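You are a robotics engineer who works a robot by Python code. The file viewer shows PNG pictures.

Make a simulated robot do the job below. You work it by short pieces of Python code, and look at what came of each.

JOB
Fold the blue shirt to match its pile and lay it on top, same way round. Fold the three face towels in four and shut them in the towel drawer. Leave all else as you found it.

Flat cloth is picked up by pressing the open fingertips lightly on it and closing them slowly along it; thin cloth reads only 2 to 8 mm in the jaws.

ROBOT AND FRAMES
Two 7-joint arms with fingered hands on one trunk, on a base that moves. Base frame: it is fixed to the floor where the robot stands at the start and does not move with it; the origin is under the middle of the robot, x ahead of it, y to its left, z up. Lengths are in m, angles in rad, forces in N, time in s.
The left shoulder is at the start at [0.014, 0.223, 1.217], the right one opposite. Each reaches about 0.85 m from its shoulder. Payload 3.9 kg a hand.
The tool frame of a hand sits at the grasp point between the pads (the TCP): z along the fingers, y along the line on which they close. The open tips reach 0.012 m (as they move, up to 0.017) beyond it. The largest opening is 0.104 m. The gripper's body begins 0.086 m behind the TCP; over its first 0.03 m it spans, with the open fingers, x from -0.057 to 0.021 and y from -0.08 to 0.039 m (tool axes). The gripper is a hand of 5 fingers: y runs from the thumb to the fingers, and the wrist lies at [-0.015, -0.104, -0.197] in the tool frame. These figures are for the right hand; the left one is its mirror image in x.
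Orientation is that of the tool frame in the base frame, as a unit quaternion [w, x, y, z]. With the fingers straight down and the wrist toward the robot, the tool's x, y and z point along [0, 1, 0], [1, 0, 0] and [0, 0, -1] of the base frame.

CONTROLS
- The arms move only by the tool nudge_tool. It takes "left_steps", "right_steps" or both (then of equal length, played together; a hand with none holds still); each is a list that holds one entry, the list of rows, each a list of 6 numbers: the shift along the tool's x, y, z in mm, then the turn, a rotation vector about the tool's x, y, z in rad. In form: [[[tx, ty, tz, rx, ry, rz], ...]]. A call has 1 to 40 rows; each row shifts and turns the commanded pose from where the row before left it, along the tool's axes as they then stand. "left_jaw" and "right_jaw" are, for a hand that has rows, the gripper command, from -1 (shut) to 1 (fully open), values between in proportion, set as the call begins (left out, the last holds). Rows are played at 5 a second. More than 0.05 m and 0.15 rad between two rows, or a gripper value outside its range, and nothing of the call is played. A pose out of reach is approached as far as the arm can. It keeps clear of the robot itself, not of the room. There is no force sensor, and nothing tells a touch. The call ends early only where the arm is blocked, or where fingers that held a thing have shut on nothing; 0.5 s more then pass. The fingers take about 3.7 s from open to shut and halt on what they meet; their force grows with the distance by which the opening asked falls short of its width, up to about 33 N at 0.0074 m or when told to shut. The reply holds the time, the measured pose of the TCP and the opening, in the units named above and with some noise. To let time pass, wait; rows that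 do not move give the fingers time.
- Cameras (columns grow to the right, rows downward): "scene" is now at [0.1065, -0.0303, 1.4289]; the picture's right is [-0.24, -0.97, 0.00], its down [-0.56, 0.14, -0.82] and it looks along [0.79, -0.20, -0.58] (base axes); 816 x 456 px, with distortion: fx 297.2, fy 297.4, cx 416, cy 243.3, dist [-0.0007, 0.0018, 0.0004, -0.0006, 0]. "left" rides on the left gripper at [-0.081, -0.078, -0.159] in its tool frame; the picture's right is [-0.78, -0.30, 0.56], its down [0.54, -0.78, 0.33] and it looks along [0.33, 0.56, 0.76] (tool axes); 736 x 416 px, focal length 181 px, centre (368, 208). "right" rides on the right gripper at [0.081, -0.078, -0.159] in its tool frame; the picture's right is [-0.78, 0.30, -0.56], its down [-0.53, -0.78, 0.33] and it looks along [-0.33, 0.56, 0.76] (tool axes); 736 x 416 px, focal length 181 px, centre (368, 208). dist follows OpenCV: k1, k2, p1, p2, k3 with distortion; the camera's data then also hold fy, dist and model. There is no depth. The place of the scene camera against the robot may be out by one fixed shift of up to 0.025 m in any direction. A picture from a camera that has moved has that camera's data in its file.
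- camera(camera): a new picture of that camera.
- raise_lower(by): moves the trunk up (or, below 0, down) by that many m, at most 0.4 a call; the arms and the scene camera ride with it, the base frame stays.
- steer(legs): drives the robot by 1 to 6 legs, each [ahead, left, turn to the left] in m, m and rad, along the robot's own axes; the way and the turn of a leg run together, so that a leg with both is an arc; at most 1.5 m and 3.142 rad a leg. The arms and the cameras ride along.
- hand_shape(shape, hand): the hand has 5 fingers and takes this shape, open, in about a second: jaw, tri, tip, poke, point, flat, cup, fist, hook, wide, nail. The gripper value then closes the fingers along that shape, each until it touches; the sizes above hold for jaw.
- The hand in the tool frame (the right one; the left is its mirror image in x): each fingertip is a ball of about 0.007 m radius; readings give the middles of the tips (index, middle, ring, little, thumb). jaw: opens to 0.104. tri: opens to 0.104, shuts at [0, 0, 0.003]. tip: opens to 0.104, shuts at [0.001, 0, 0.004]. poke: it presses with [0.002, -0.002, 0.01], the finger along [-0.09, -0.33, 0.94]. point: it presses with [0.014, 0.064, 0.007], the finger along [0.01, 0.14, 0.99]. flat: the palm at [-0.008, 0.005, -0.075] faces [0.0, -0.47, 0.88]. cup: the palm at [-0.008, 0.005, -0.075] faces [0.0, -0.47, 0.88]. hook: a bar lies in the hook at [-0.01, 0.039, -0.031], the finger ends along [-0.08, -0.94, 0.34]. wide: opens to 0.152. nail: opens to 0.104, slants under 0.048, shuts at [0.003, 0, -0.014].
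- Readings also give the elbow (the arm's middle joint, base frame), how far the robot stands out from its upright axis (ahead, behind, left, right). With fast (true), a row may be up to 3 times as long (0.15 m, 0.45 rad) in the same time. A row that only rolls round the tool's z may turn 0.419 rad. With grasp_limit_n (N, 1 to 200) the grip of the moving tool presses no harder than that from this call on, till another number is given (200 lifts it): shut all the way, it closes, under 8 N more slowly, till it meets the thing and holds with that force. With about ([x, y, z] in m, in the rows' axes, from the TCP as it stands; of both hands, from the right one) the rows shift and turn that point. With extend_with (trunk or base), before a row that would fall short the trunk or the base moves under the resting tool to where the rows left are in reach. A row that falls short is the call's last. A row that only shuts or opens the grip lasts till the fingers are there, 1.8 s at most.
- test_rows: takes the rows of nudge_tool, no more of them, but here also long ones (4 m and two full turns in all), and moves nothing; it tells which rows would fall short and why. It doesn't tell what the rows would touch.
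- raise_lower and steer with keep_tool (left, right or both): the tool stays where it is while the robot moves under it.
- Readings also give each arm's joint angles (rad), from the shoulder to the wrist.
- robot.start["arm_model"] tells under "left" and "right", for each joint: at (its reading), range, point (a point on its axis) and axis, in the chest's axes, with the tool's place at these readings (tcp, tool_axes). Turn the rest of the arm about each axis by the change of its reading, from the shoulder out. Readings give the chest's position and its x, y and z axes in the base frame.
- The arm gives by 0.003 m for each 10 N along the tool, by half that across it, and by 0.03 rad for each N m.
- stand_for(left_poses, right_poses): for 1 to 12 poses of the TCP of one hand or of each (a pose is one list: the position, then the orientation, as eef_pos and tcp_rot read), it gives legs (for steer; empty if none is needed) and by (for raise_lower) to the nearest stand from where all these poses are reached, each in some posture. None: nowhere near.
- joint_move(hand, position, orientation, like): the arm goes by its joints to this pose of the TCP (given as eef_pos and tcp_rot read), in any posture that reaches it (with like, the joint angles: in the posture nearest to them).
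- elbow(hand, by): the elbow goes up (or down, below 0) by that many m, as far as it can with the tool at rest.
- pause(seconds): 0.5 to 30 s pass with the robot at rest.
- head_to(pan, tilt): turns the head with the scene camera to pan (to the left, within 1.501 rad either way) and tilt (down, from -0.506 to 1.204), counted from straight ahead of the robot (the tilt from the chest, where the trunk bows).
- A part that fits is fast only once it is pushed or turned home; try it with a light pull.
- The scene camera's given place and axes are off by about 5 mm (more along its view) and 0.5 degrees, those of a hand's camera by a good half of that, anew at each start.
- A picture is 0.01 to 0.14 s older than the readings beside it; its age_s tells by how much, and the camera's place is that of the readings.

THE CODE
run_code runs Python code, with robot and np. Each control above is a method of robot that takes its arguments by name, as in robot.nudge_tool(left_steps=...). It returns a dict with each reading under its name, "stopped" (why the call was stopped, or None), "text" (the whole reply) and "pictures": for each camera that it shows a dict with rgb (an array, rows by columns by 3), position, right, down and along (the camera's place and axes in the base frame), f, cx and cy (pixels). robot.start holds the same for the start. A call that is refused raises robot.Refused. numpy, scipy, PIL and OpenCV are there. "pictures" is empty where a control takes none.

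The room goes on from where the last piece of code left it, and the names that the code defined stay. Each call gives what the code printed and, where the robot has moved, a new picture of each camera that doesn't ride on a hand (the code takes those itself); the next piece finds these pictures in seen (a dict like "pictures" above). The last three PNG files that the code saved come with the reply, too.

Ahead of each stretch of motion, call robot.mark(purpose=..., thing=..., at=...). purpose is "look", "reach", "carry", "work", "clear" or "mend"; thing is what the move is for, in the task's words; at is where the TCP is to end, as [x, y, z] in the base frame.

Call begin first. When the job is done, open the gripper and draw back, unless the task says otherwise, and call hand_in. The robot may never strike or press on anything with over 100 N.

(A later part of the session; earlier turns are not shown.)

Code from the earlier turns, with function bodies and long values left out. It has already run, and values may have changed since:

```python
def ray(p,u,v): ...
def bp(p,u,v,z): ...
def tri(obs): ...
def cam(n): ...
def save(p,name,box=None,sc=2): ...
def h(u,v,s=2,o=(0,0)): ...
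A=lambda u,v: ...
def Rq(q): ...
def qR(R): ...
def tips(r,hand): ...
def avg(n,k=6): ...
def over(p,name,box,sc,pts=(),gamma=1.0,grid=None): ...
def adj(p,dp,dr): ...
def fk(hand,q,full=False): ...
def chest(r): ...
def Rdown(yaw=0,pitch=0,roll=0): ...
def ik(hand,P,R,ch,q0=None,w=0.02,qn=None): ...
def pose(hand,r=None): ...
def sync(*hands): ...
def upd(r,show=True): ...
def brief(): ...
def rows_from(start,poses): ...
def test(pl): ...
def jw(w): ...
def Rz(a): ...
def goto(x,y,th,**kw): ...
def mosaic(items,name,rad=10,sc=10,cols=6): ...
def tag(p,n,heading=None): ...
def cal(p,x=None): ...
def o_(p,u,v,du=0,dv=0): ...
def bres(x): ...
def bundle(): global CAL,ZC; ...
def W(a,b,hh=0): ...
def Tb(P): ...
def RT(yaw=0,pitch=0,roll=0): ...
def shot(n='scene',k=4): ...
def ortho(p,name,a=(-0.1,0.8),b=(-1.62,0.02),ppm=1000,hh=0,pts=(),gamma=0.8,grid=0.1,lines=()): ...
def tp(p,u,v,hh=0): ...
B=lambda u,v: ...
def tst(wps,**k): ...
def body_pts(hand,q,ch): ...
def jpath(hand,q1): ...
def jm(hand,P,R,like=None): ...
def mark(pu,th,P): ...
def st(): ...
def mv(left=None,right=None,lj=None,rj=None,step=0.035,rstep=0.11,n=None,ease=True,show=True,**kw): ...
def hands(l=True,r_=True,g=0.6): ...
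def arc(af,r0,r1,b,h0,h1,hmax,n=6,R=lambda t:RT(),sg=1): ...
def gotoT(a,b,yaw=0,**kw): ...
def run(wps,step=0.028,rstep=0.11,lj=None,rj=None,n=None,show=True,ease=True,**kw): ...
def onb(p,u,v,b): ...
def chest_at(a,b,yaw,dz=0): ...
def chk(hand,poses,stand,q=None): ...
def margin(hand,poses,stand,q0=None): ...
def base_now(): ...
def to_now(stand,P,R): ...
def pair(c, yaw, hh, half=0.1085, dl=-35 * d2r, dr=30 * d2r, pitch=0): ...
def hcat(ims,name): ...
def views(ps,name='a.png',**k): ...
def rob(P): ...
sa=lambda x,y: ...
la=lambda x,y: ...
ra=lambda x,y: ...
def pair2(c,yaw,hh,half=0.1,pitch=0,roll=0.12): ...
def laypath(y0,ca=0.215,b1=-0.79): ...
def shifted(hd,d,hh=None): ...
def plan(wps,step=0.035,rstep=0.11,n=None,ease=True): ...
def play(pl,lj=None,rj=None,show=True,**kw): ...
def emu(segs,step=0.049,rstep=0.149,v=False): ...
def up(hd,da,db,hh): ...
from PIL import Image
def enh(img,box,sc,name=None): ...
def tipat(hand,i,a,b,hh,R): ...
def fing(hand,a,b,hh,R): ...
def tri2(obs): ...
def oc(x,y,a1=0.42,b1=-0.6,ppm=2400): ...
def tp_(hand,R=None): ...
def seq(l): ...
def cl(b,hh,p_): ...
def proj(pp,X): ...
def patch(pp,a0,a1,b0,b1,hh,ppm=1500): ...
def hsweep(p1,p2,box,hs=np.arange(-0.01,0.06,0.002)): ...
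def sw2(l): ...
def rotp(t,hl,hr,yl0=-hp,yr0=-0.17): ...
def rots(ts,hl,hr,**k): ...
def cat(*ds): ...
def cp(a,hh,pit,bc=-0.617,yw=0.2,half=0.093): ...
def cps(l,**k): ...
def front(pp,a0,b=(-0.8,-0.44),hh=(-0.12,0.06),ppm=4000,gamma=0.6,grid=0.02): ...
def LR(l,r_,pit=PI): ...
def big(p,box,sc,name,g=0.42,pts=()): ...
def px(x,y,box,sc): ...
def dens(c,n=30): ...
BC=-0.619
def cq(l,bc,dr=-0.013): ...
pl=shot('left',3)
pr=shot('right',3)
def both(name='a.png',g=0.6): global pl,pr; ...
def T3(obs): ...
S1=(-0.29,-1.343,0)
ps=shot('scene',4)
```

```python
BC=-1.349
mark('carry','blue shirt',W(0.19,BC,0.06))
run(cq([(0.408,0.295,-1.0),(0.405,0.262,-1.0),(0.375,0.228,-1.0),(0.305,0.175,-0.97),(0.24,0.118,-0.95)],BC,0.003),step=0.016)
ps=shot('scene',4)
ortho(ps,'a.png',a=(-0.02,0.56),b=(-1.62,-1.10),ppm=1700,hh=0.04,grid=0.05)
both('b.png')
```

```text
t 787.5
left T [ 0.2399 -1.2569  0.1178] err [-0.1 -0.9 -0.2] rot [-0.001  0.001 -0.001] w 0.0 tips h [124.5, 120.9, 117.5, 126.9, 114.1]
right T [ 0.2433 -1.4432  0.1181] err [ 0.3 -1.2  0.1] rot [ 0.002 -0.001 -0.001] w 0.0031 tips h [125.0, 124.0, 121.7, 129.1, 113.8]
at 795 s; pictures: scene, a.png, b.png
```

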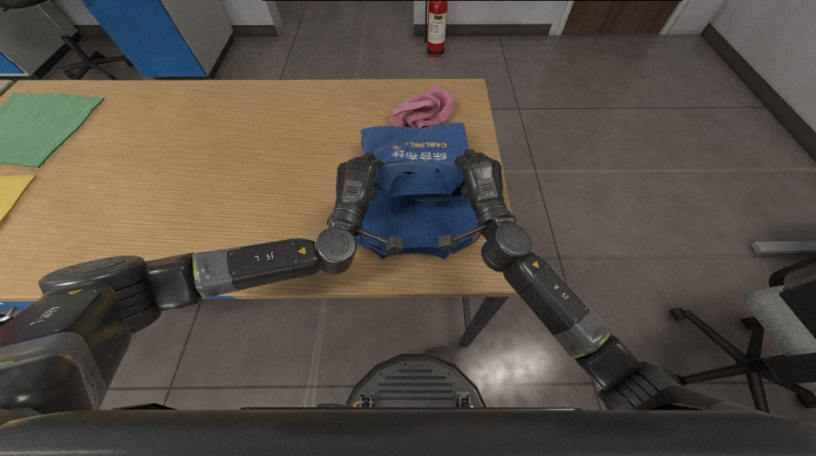

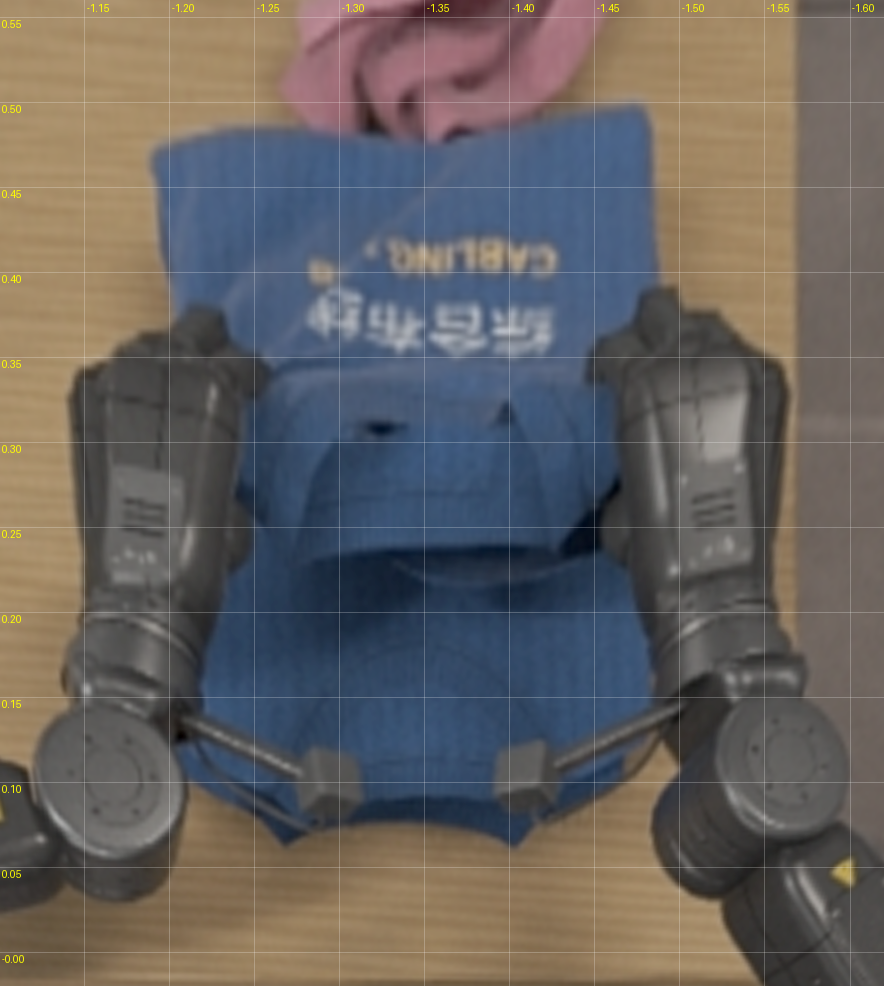

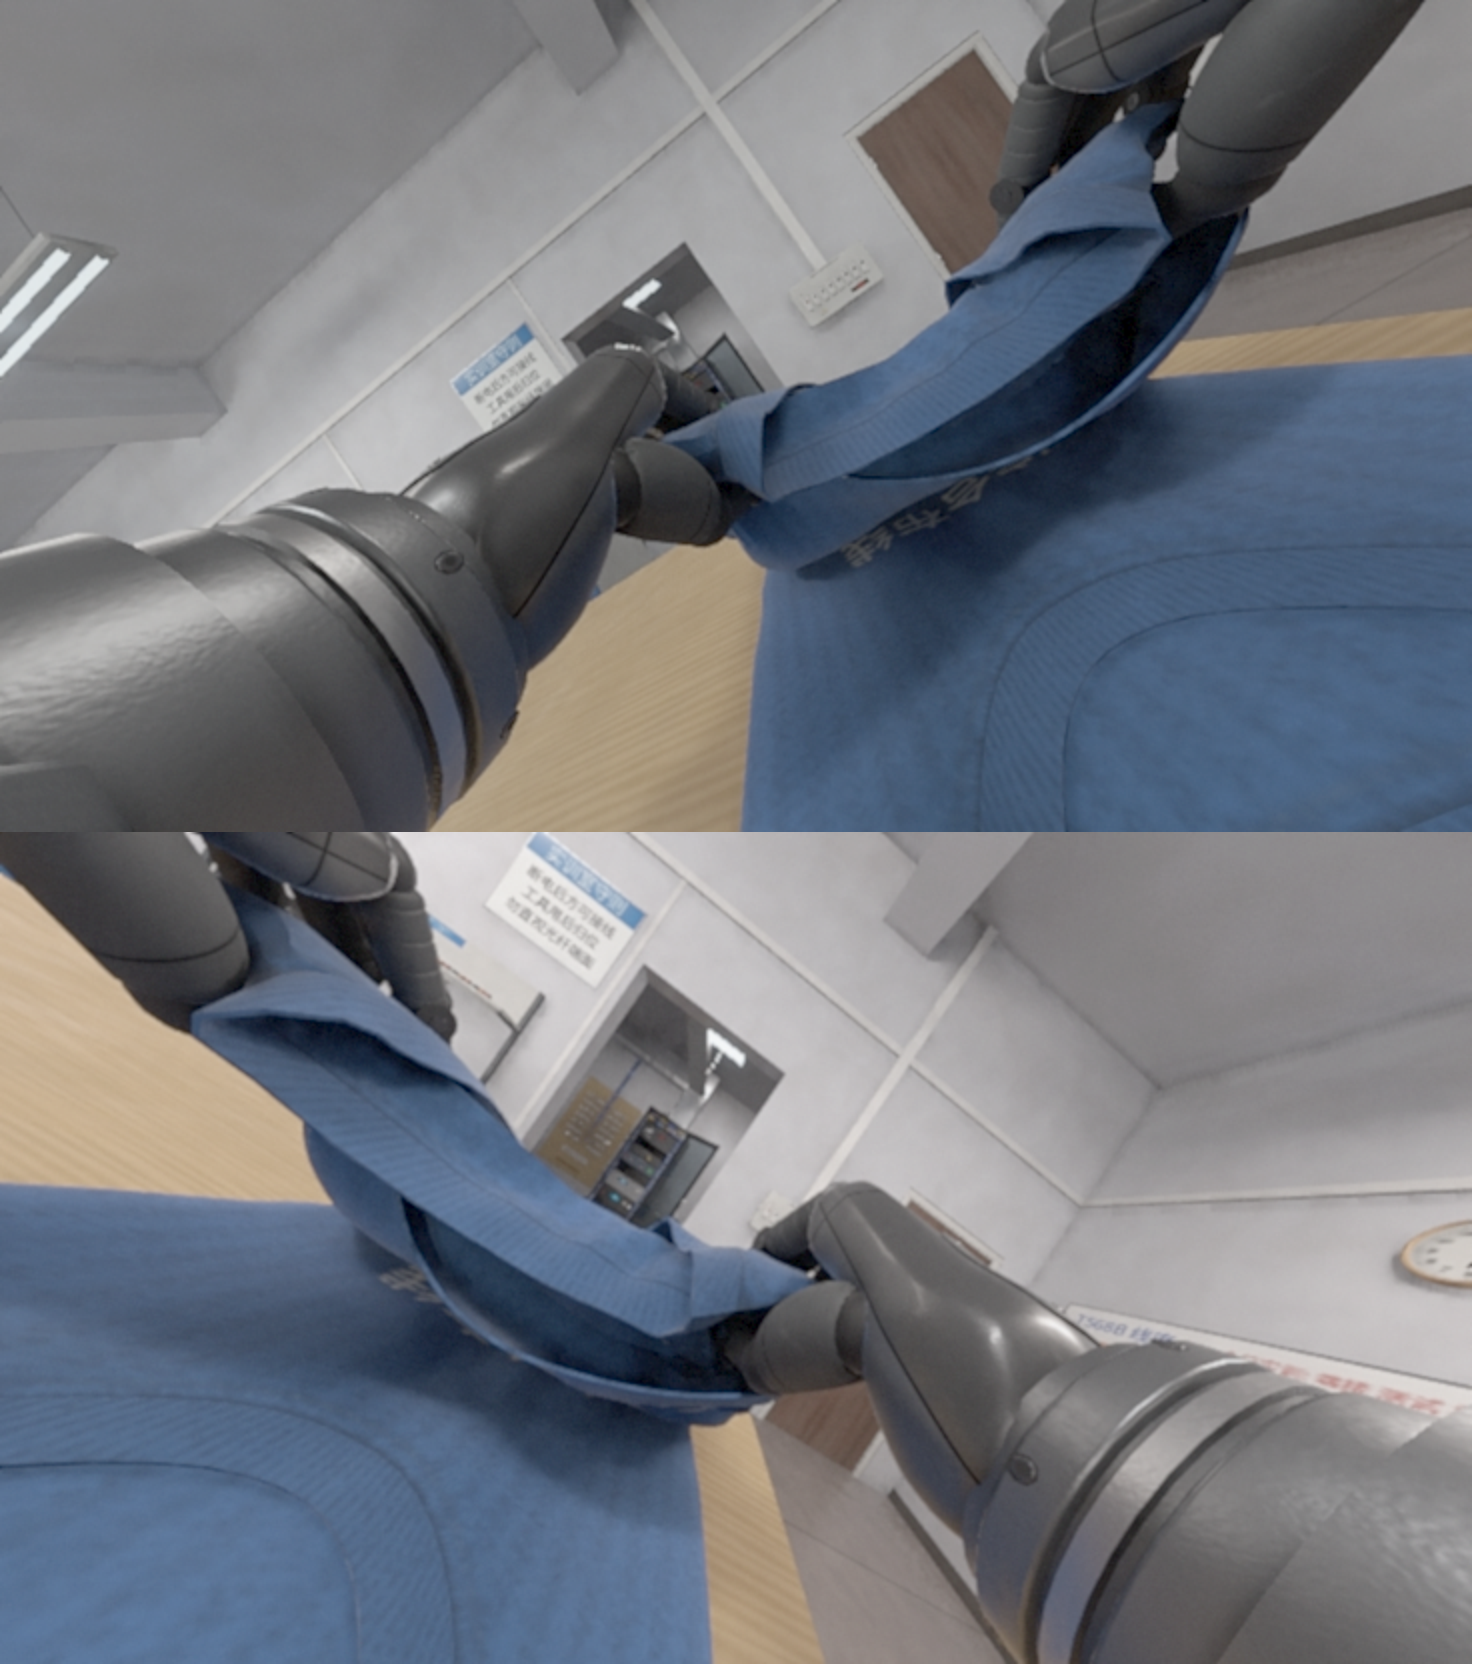

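```python
run(cat(cq([(0.208,0.085,-0.92)],BC-0.001,-0.002),cq([(0.188,0.06,-0.9)],BC-0.002,-0.006)),step=0.012)
ps=shot('scene',4)
ortho(ps,'a.png',a=(-0.02,0.56),b=(-1.62,-1.10),ppm=1700,hh=0.045,grid=0.05)
hands()
```

```text
t 801.4
left T [ 0.1883 -1.2583  0.0602] err [ 0.3 -0.3  0.2] rot [ 0.    -0.006 -0.003] w 0.0 tips h [66.3, 62.9, 60.1, 69.8, 56.2]
right T [ 0.1827 -1.4439  0.0606] err [0.7 0.1 0.6] rot [ 0.004 -0.007  0.003] w 0.0031 tips h [67.1, 66.1, 64.0, 71.9, 56.4]
at 804 s; pictures: scene, a.png, h.png
```

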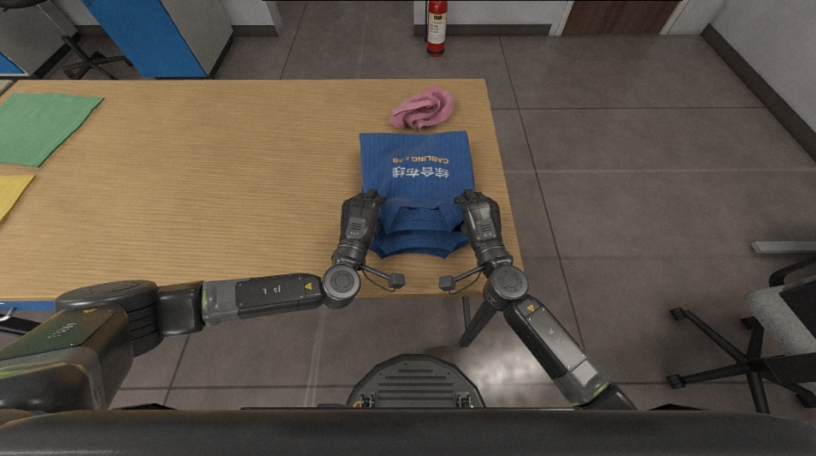

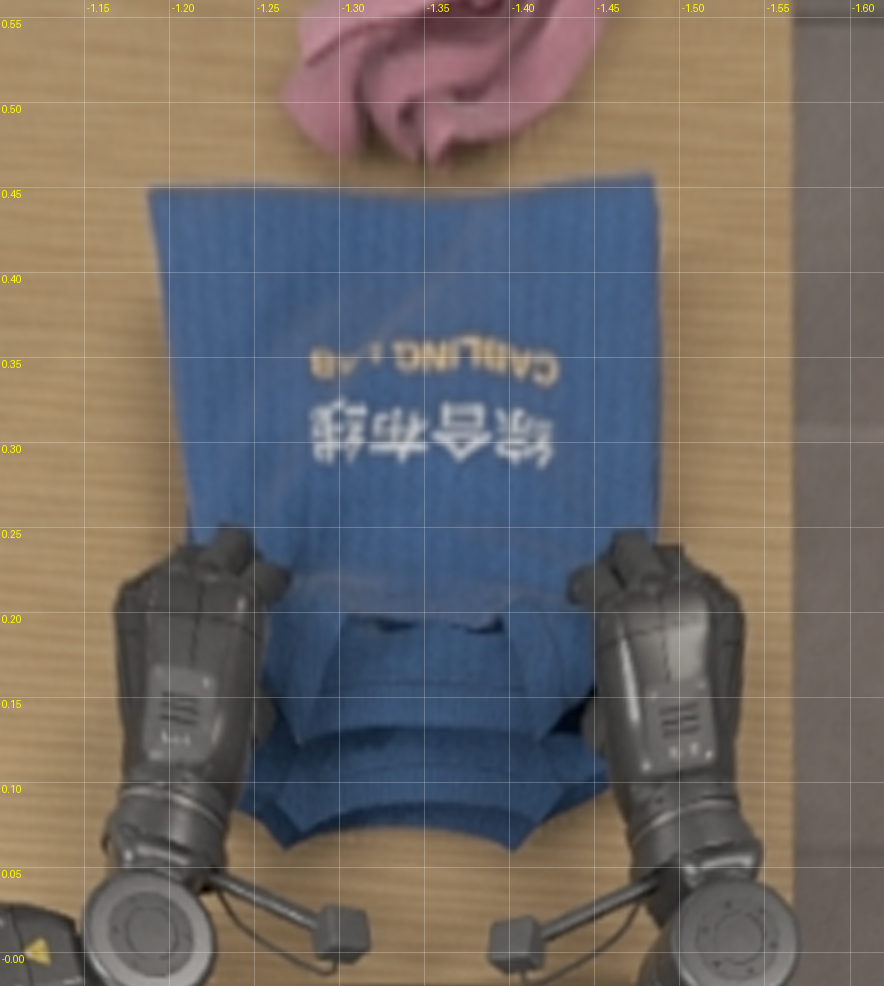

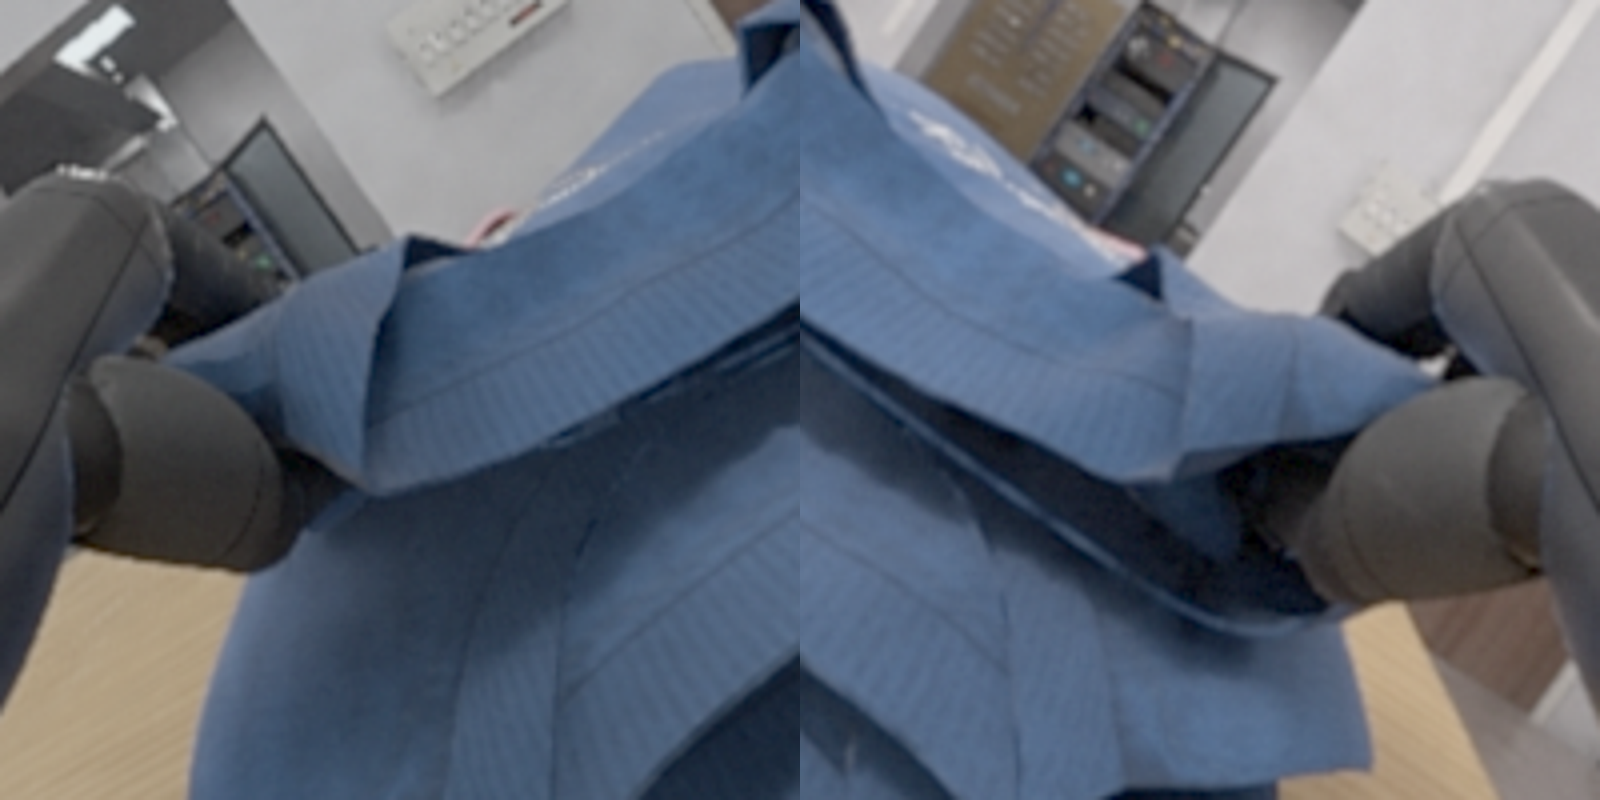

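```python
BC=-1.351
run(cq([(0.180,0.058,-0.9)],BC,-0.006),n=2,ease=False,show=False)
mark('clear','blue shirt',W(0.04,BC,0.075))
run(cq([(0.181,0.062,-0.9)],BC,-0.006),n=5,lj=0.042,rj=0.042,ease=False)
run(cat(cq([(0.14,0.064,-0.9)],BC,-0.006),cq([(0.09,0.066,-0.9)],BC,-0.006),cq([(0.03,0.08,-0.85)],BC,-0.006)),step=0.013)
ps=shot('scene',4)
ortho(ps,'a.png',a=(-0.02,0.76),b=(-1.62,-1.10),ppm=1500,hh=0.045,grid=0.05)
both('b.png')
```

```text
t 807.4
left T [ 0.1805 -1.2594  0.0662] err [-0.5 -1.4  4.2] rot [-0.005 -0.008 -0.004] w 0.0419 tips h [86.1, 86.0, 88.1, 96.8, 40.9]
right T [ 0.1756 -1.4435  0.0671] err [0.6 0.5 5.1] rot [ 0.004 -0.014 -0.001] w 0.0434 tips h [86.3, 87.9, 89.6, 98.6, 41.9]
t 812.4
left T [ 0.0305 -1.2585  0.0786] err [ 0.5 -0.5 -1.4] rot [-0.001 -0.005 -0.004] w 0.0413 tips h [97.4, 97.3, 99.6, 108.8, 55.0]
right T [ 0.025  -1.4436  0.0796] err [ 1.   0.4 -0.4] rot [ 0.003 -0.007 -0.001] w 0.0416 tips h [97.6, 99.2, 101.1, 110.6, 54.9]
at 812 s; pictures: scene, a.png, b.png
```

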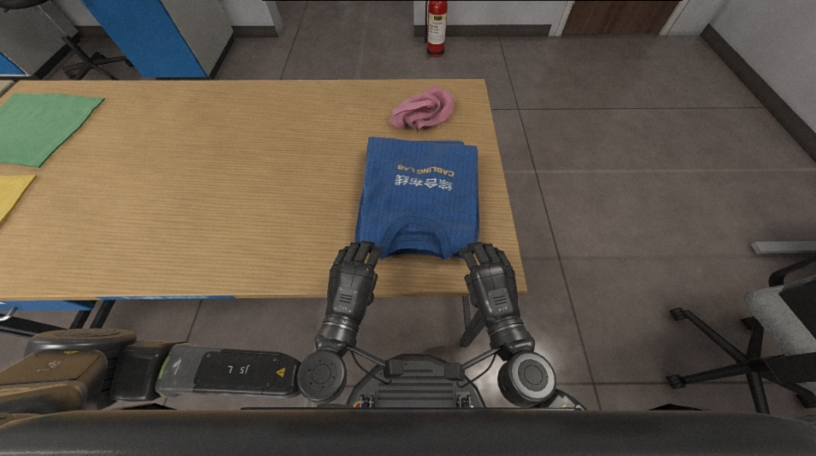

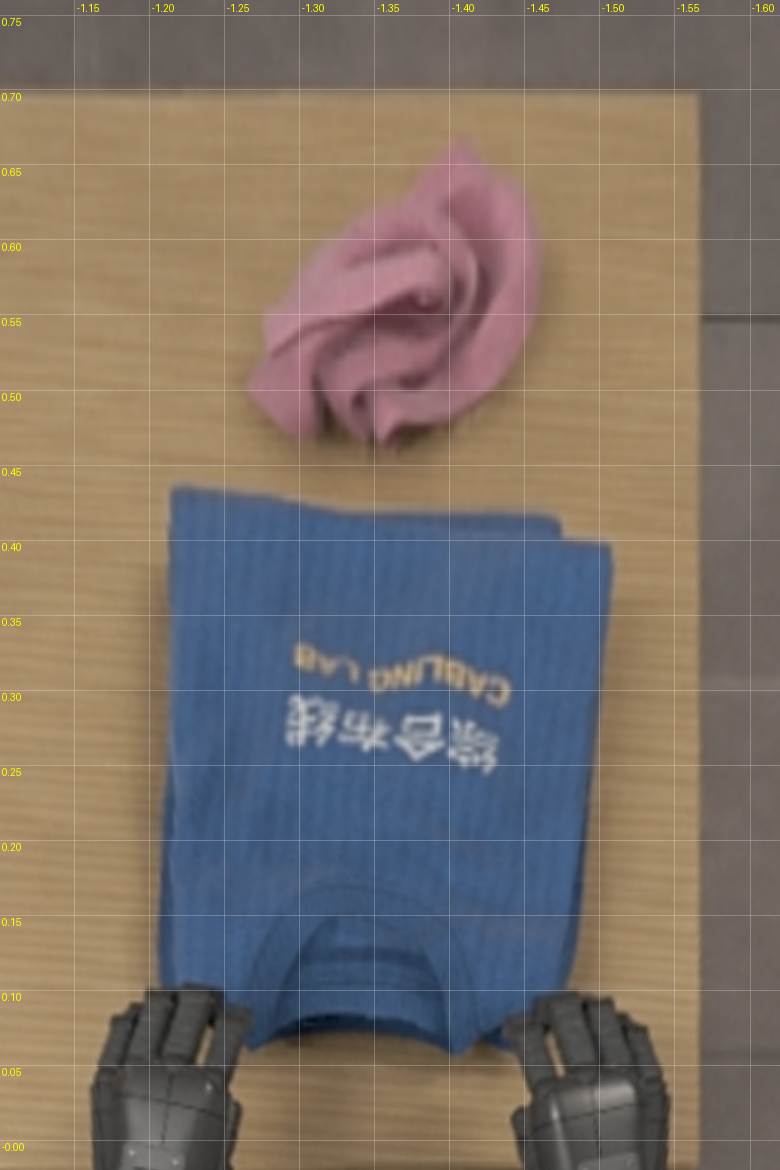

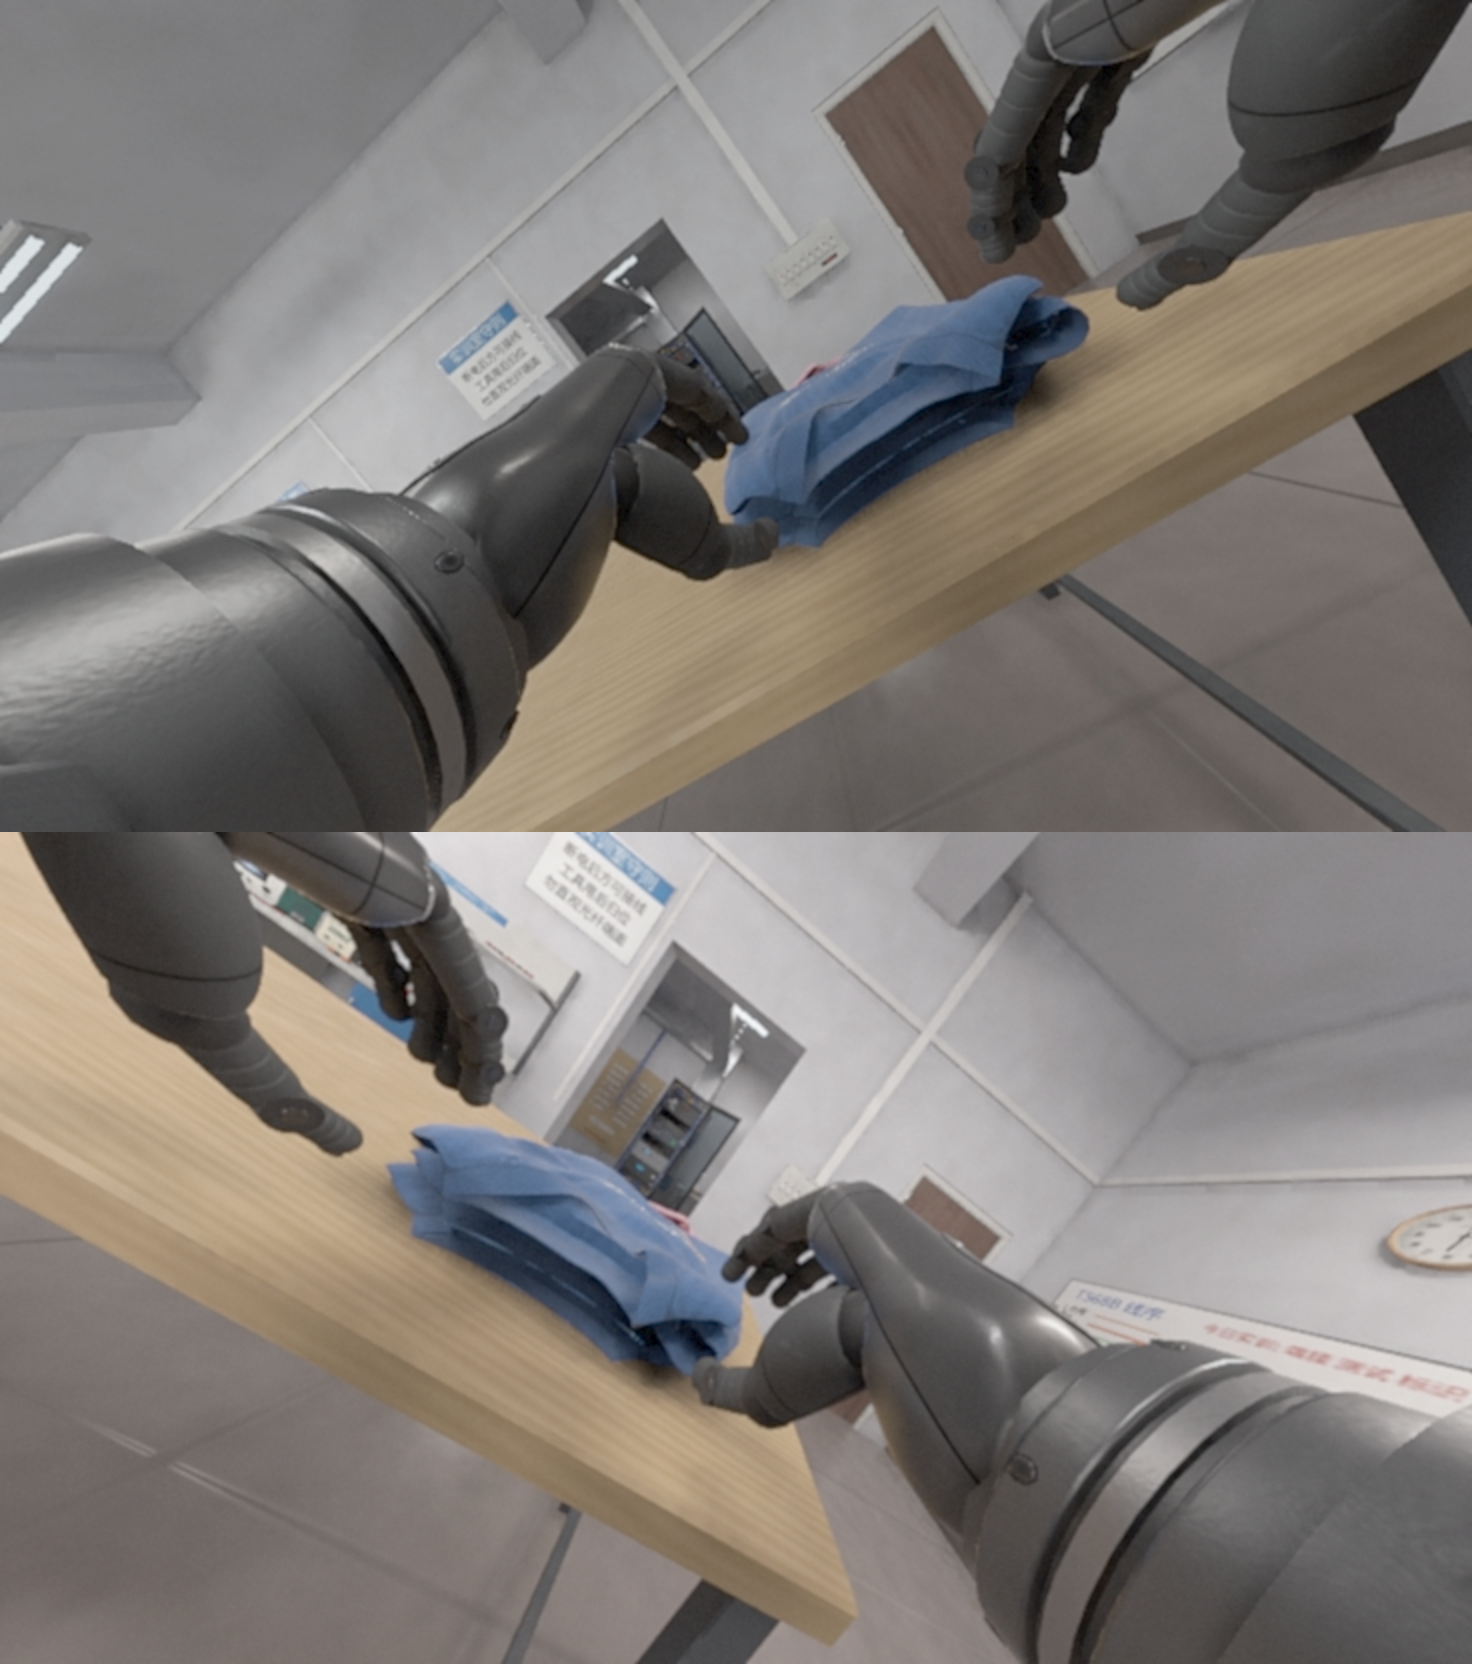

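```python
pl=shot('left',8); pr=shot('right',8); ps=shot('scene',8)
M=Image.new('RGB',(1600,1000*1))
M.paste(over(pl,None,(350,110,570,290),3.6,[],0.55),(0,0)); M.paste(over(pr,None,(175,120,395,300),3.6,[],0.55),(800,0)); M=M.crop((0,0,1600,650)); M.save('a.png')
Image.fromarray(np.vstack([front(pl,0.10,b=(-1.54,-1.16),hh=(-0.02,0.10)),front(pr,0.10,b=(-1.54,-1.16),hh=(-0.02,0.10))])).save('b.png')
enh(ps['rgb'],(345,125,495,275),8,'c.png')
```

```text
at 812 s; pictures: a.png, b.png, c.png
```

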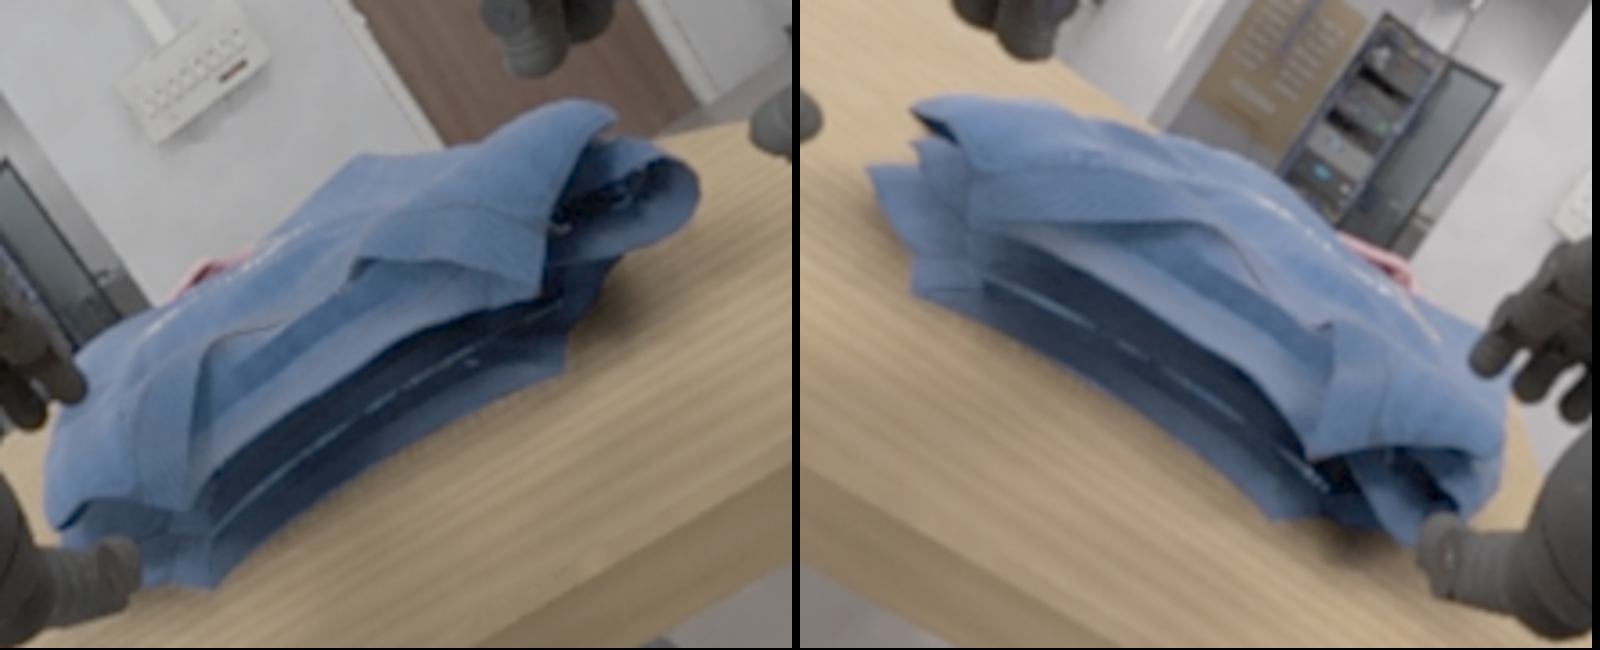

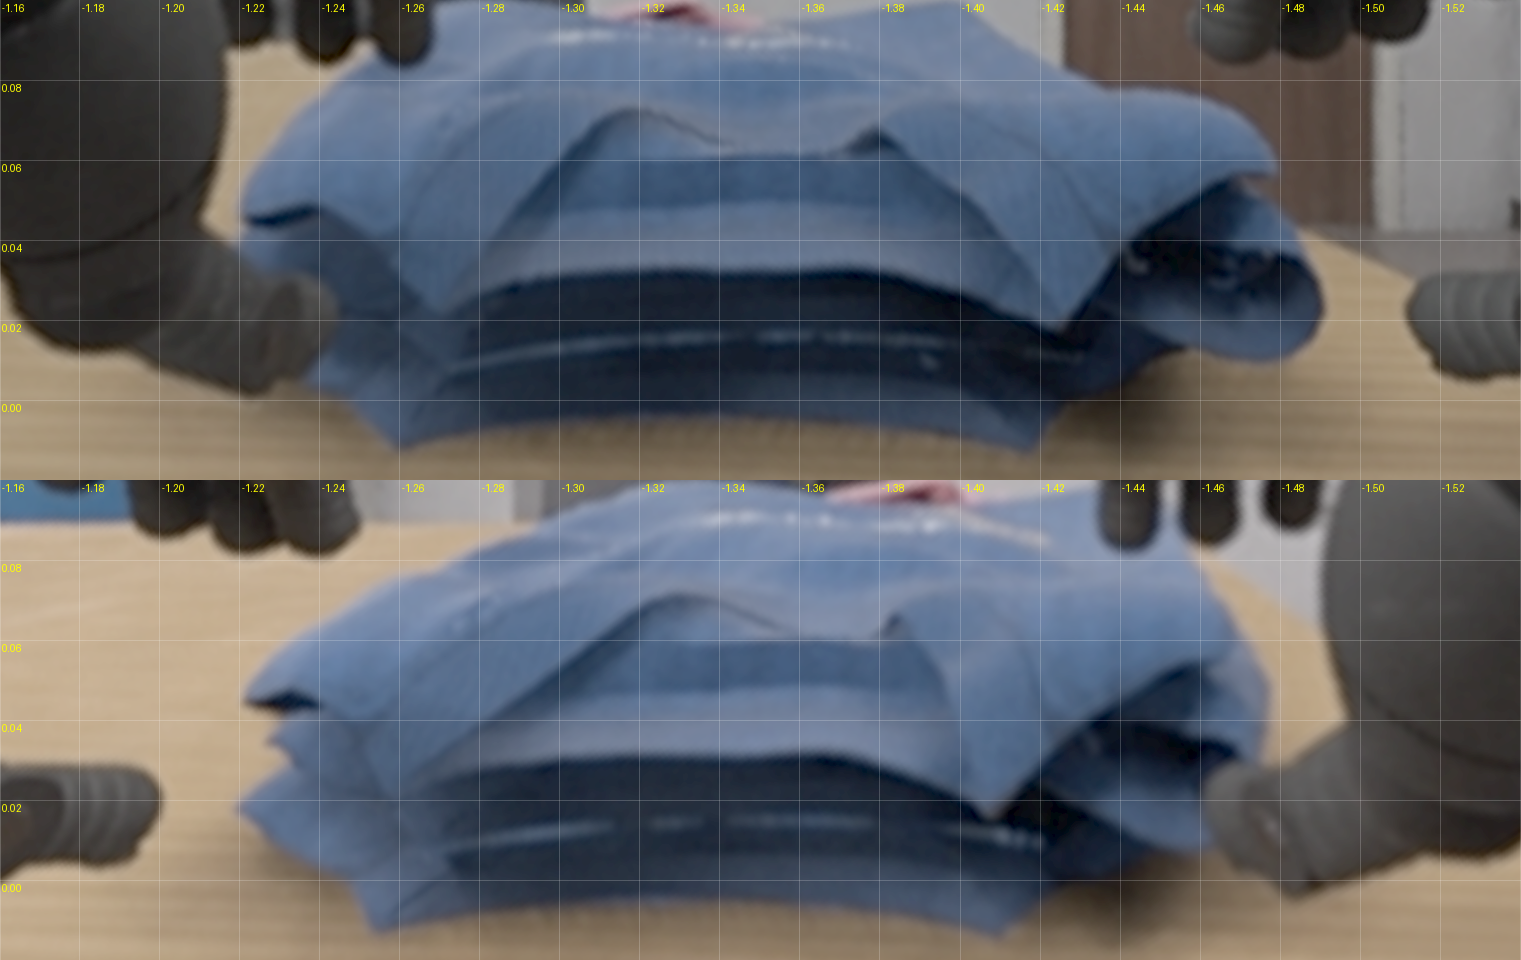

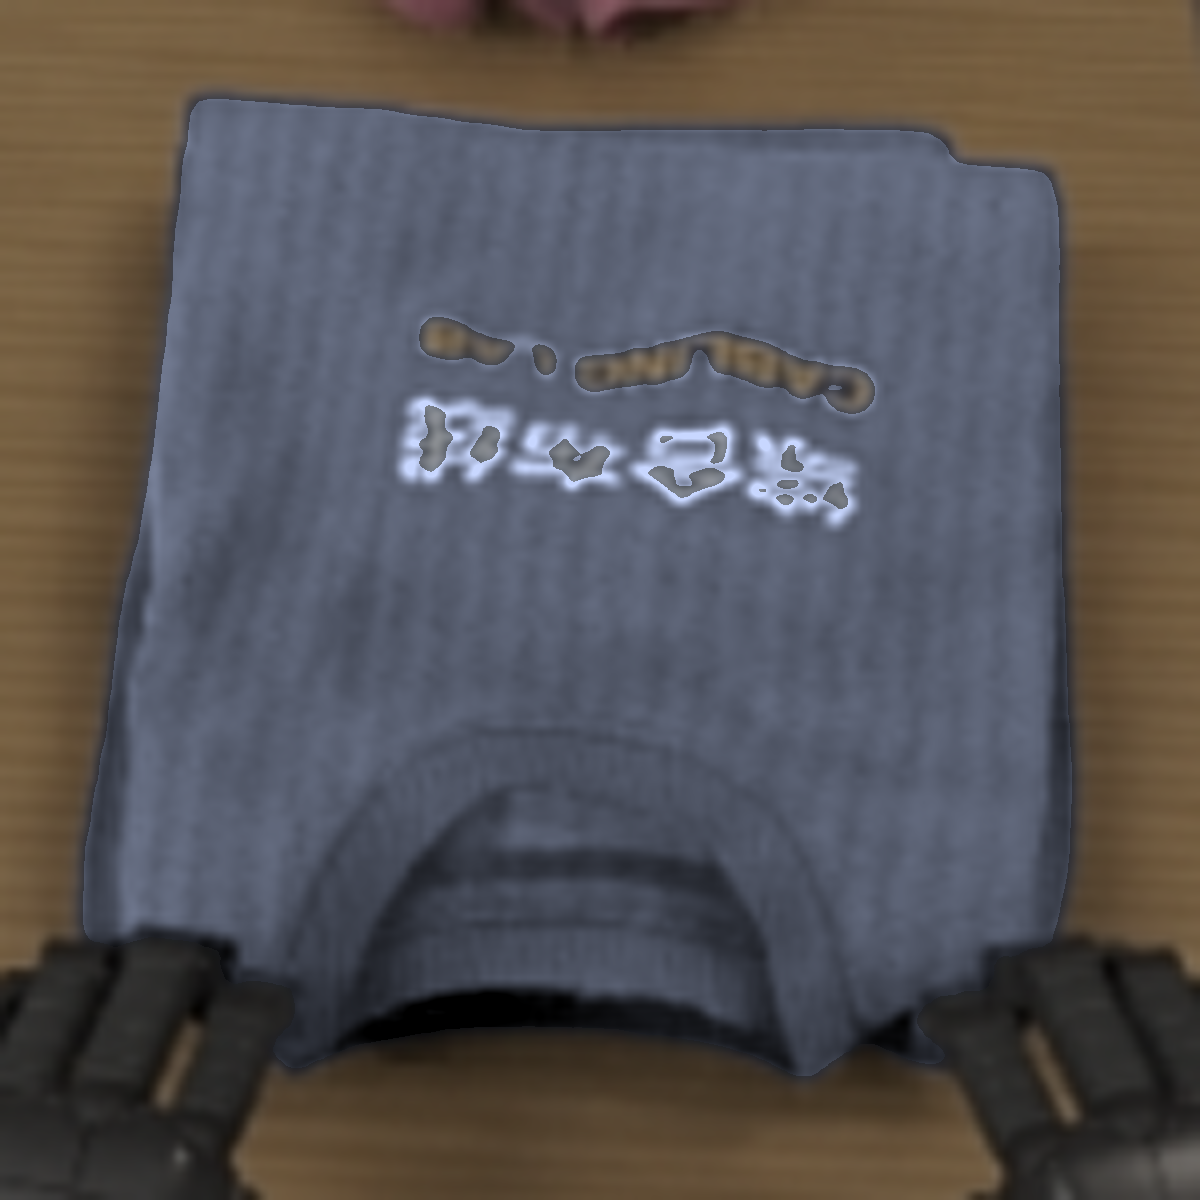

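```python
print('far right',T3([(ps,476.0,146.3),(pl,448.6,153)]))
print('neckL',T3([(ps,382,258),(pl,350+183/3.6-.5,110+508/3.6-.5),(pr,175+172/3.6-.5,120+222/3.6-.5)]))
print('neckR',T3([(ps,445.3,259),(pl,350+540/3.6-.5,110+296/3.6-.5),(pr,175+513/3.6-.5,120+458/3.6-.5)]))
print('pile neck',T3([(pl,350+213/3.6-.5,110+588/3.6-.5),(pr,175+112/3.6-.5,120+296/3.6-.5)]),T3([(pl,350+563/3.6-.5,110+372/3.6-.5),(pr,175+472/3.6-.5,120+519/3.6-.5)]))
print('text',T3([(ps,345+680/8,125+460/8),(pl,350+275/3.6-.5,110+238/3.6-.5)]))
wp={'left':[(W(0.06,-1.24,0.13),RT(-0.18,-0.75)),(W(0.20,-1.19,0.16),RT(-0.2,-0.5)),(W(0.33,-1.16,0.15),RT(-0.3,-0.3))],
    'right':[(W(0.05,-1.47,0.13),RT(0.17,-0.75)),(W(0.22,-1.535,0.135),RT(0.08,-0.4)),(W(0.36,-1.545,0.07),RT(0,-0.12))]}
mark('mend','blue shirt',W(0.36,-1.545,0.07))
run(wp,lj=0.04,rj=0.035)
both('b.png'); ps=shot('scene',4)
```

```text
far right (array([ 0.361, -1.497,  0.076]), [[-0.3, -0.1], [0.3, -0.2]])
neckL (array([ 0.068, -1.272,  0.035]), [[1.9, -0.9], [-0.4, 1.2], [-2.9, -1.8]])
neckR (array([ 0.063, -1.407,  0.033]), [[0.3, 0.1], [-0.5, 0.1], [-0.3, -0.1]])
pile neck (array([ 0.087, -1.262, -0.006]), [[0.3, 0.5], [0.5, -0.5]]) (array([ 0.08 , -1.409, -0.002]), [[0.1, 0.1], [0.1, -0.1]])
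text (array([ 0.24 , -1.382,  0.077]), [[2.5, 0.6], [-2.7, 1.3]])
t 816.8
left T [ 0.3308 -1.1612  0.1494] err [ 0.8 -1.2 -0.6] rot [ 0.002 -0.003 -0.002] w 0.0395 tips h [154.1, 154.0, 157.9, 169.5, 138.3]
right T [ 0.3612 -1.5457  0.0697] err [ 1.2 -0.7 -0.3] rot [-0.001 -0.003  0.001] w 0.0356 tips h [69.2, 69.1, 72.5, 85.3, 63.6]
at 817 s; pictures: scene, b.png
```

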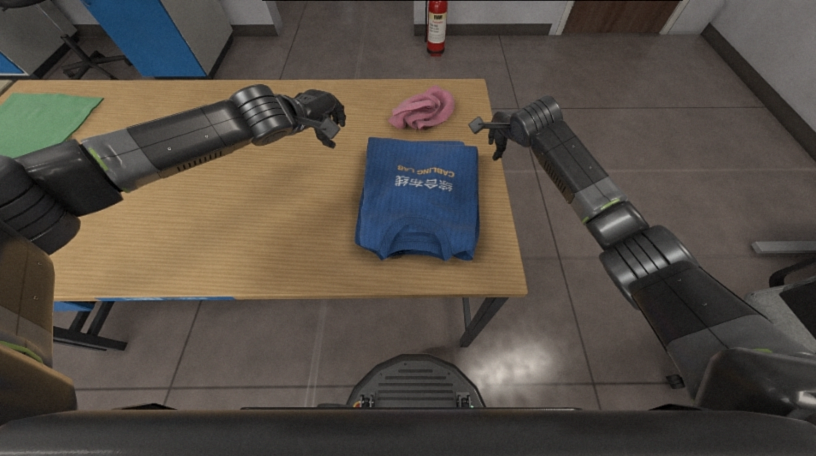

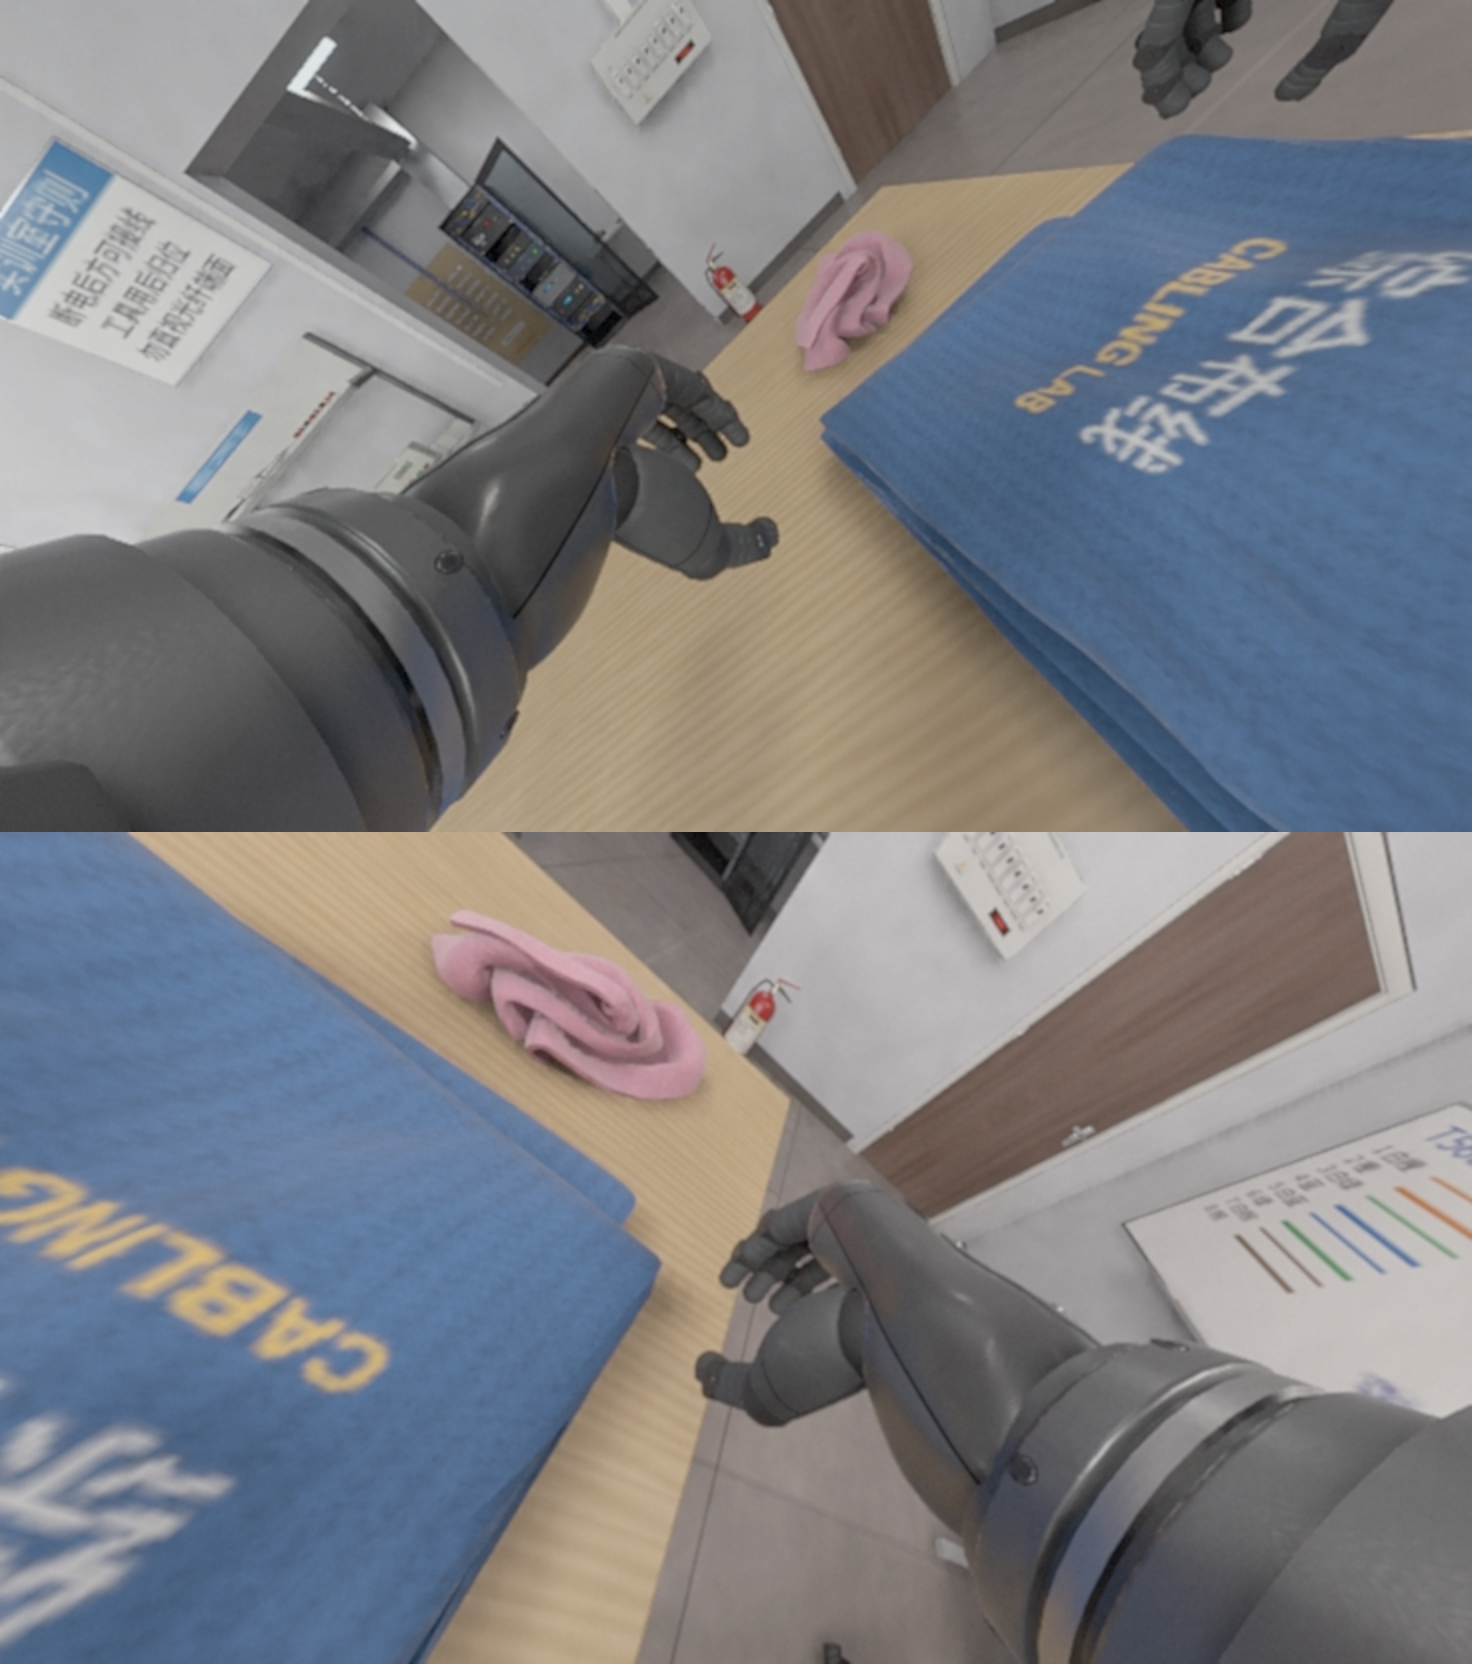

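```python
def L2(x,y): return (pl,x/2-.25,y/2-.25)
def R2(x,y): return (pr,x/2-.25,(y-832)/2-.25)
print('far right',T3([(ps,476.0,146.3),L2(1172,138),R2(660,1266)]))
print('far left',T3([(ps,369.5,137.7),L2(822,420)]))
print('pile right',T3([(ps,462.5,141.8),L2(1050,220),R2(634,1200)]))
print('C',T3([L2(1285,245),R2(388,1362)]), 'B',T3([L2(1205,277),R2(215,1290)]))
ortho(ps,'a.png',a=(-0.02,0.76),b=(-1.62,-1.10),ppm=1500,hh=0.05,grid=0.05)
ortho(pr,'b.png',a=(0.2,0.76),b=(-1.62,-1.2),ppm=2200,hh=0.05,grid=0.05)
ortho(pl,'c.png',a=(0.2,0.76),b=(-1.62,-1.15),ppm=2200,hh=0.05,grid=0.05)
```

```text
far right (array([ 0.363, -1.499,  0.075]), [[0.3, 0.1], [0.4, -0.0], [-0.5, -1.0]])
far left (array([ 0.411, -1.222,  0.063]), [[0.0, -0.0], [0.0, 0.0]])
pile right (array([ 0.424, -1.475,  0.034]), [[0.4, 0.3], [0.3, 0.1], [-0.1, -1.4]])
C (array([ 0.287, -1.439,  0.053]), [[-6.5, -0.2], [-3.6, 6.6]]) B (array([ 0.29 , -1.4  ,  0.068]), [[0.0, -0.0], [-0.0, 0.0]])
at 817 s; pictures: a.png, b.png, c.png
```

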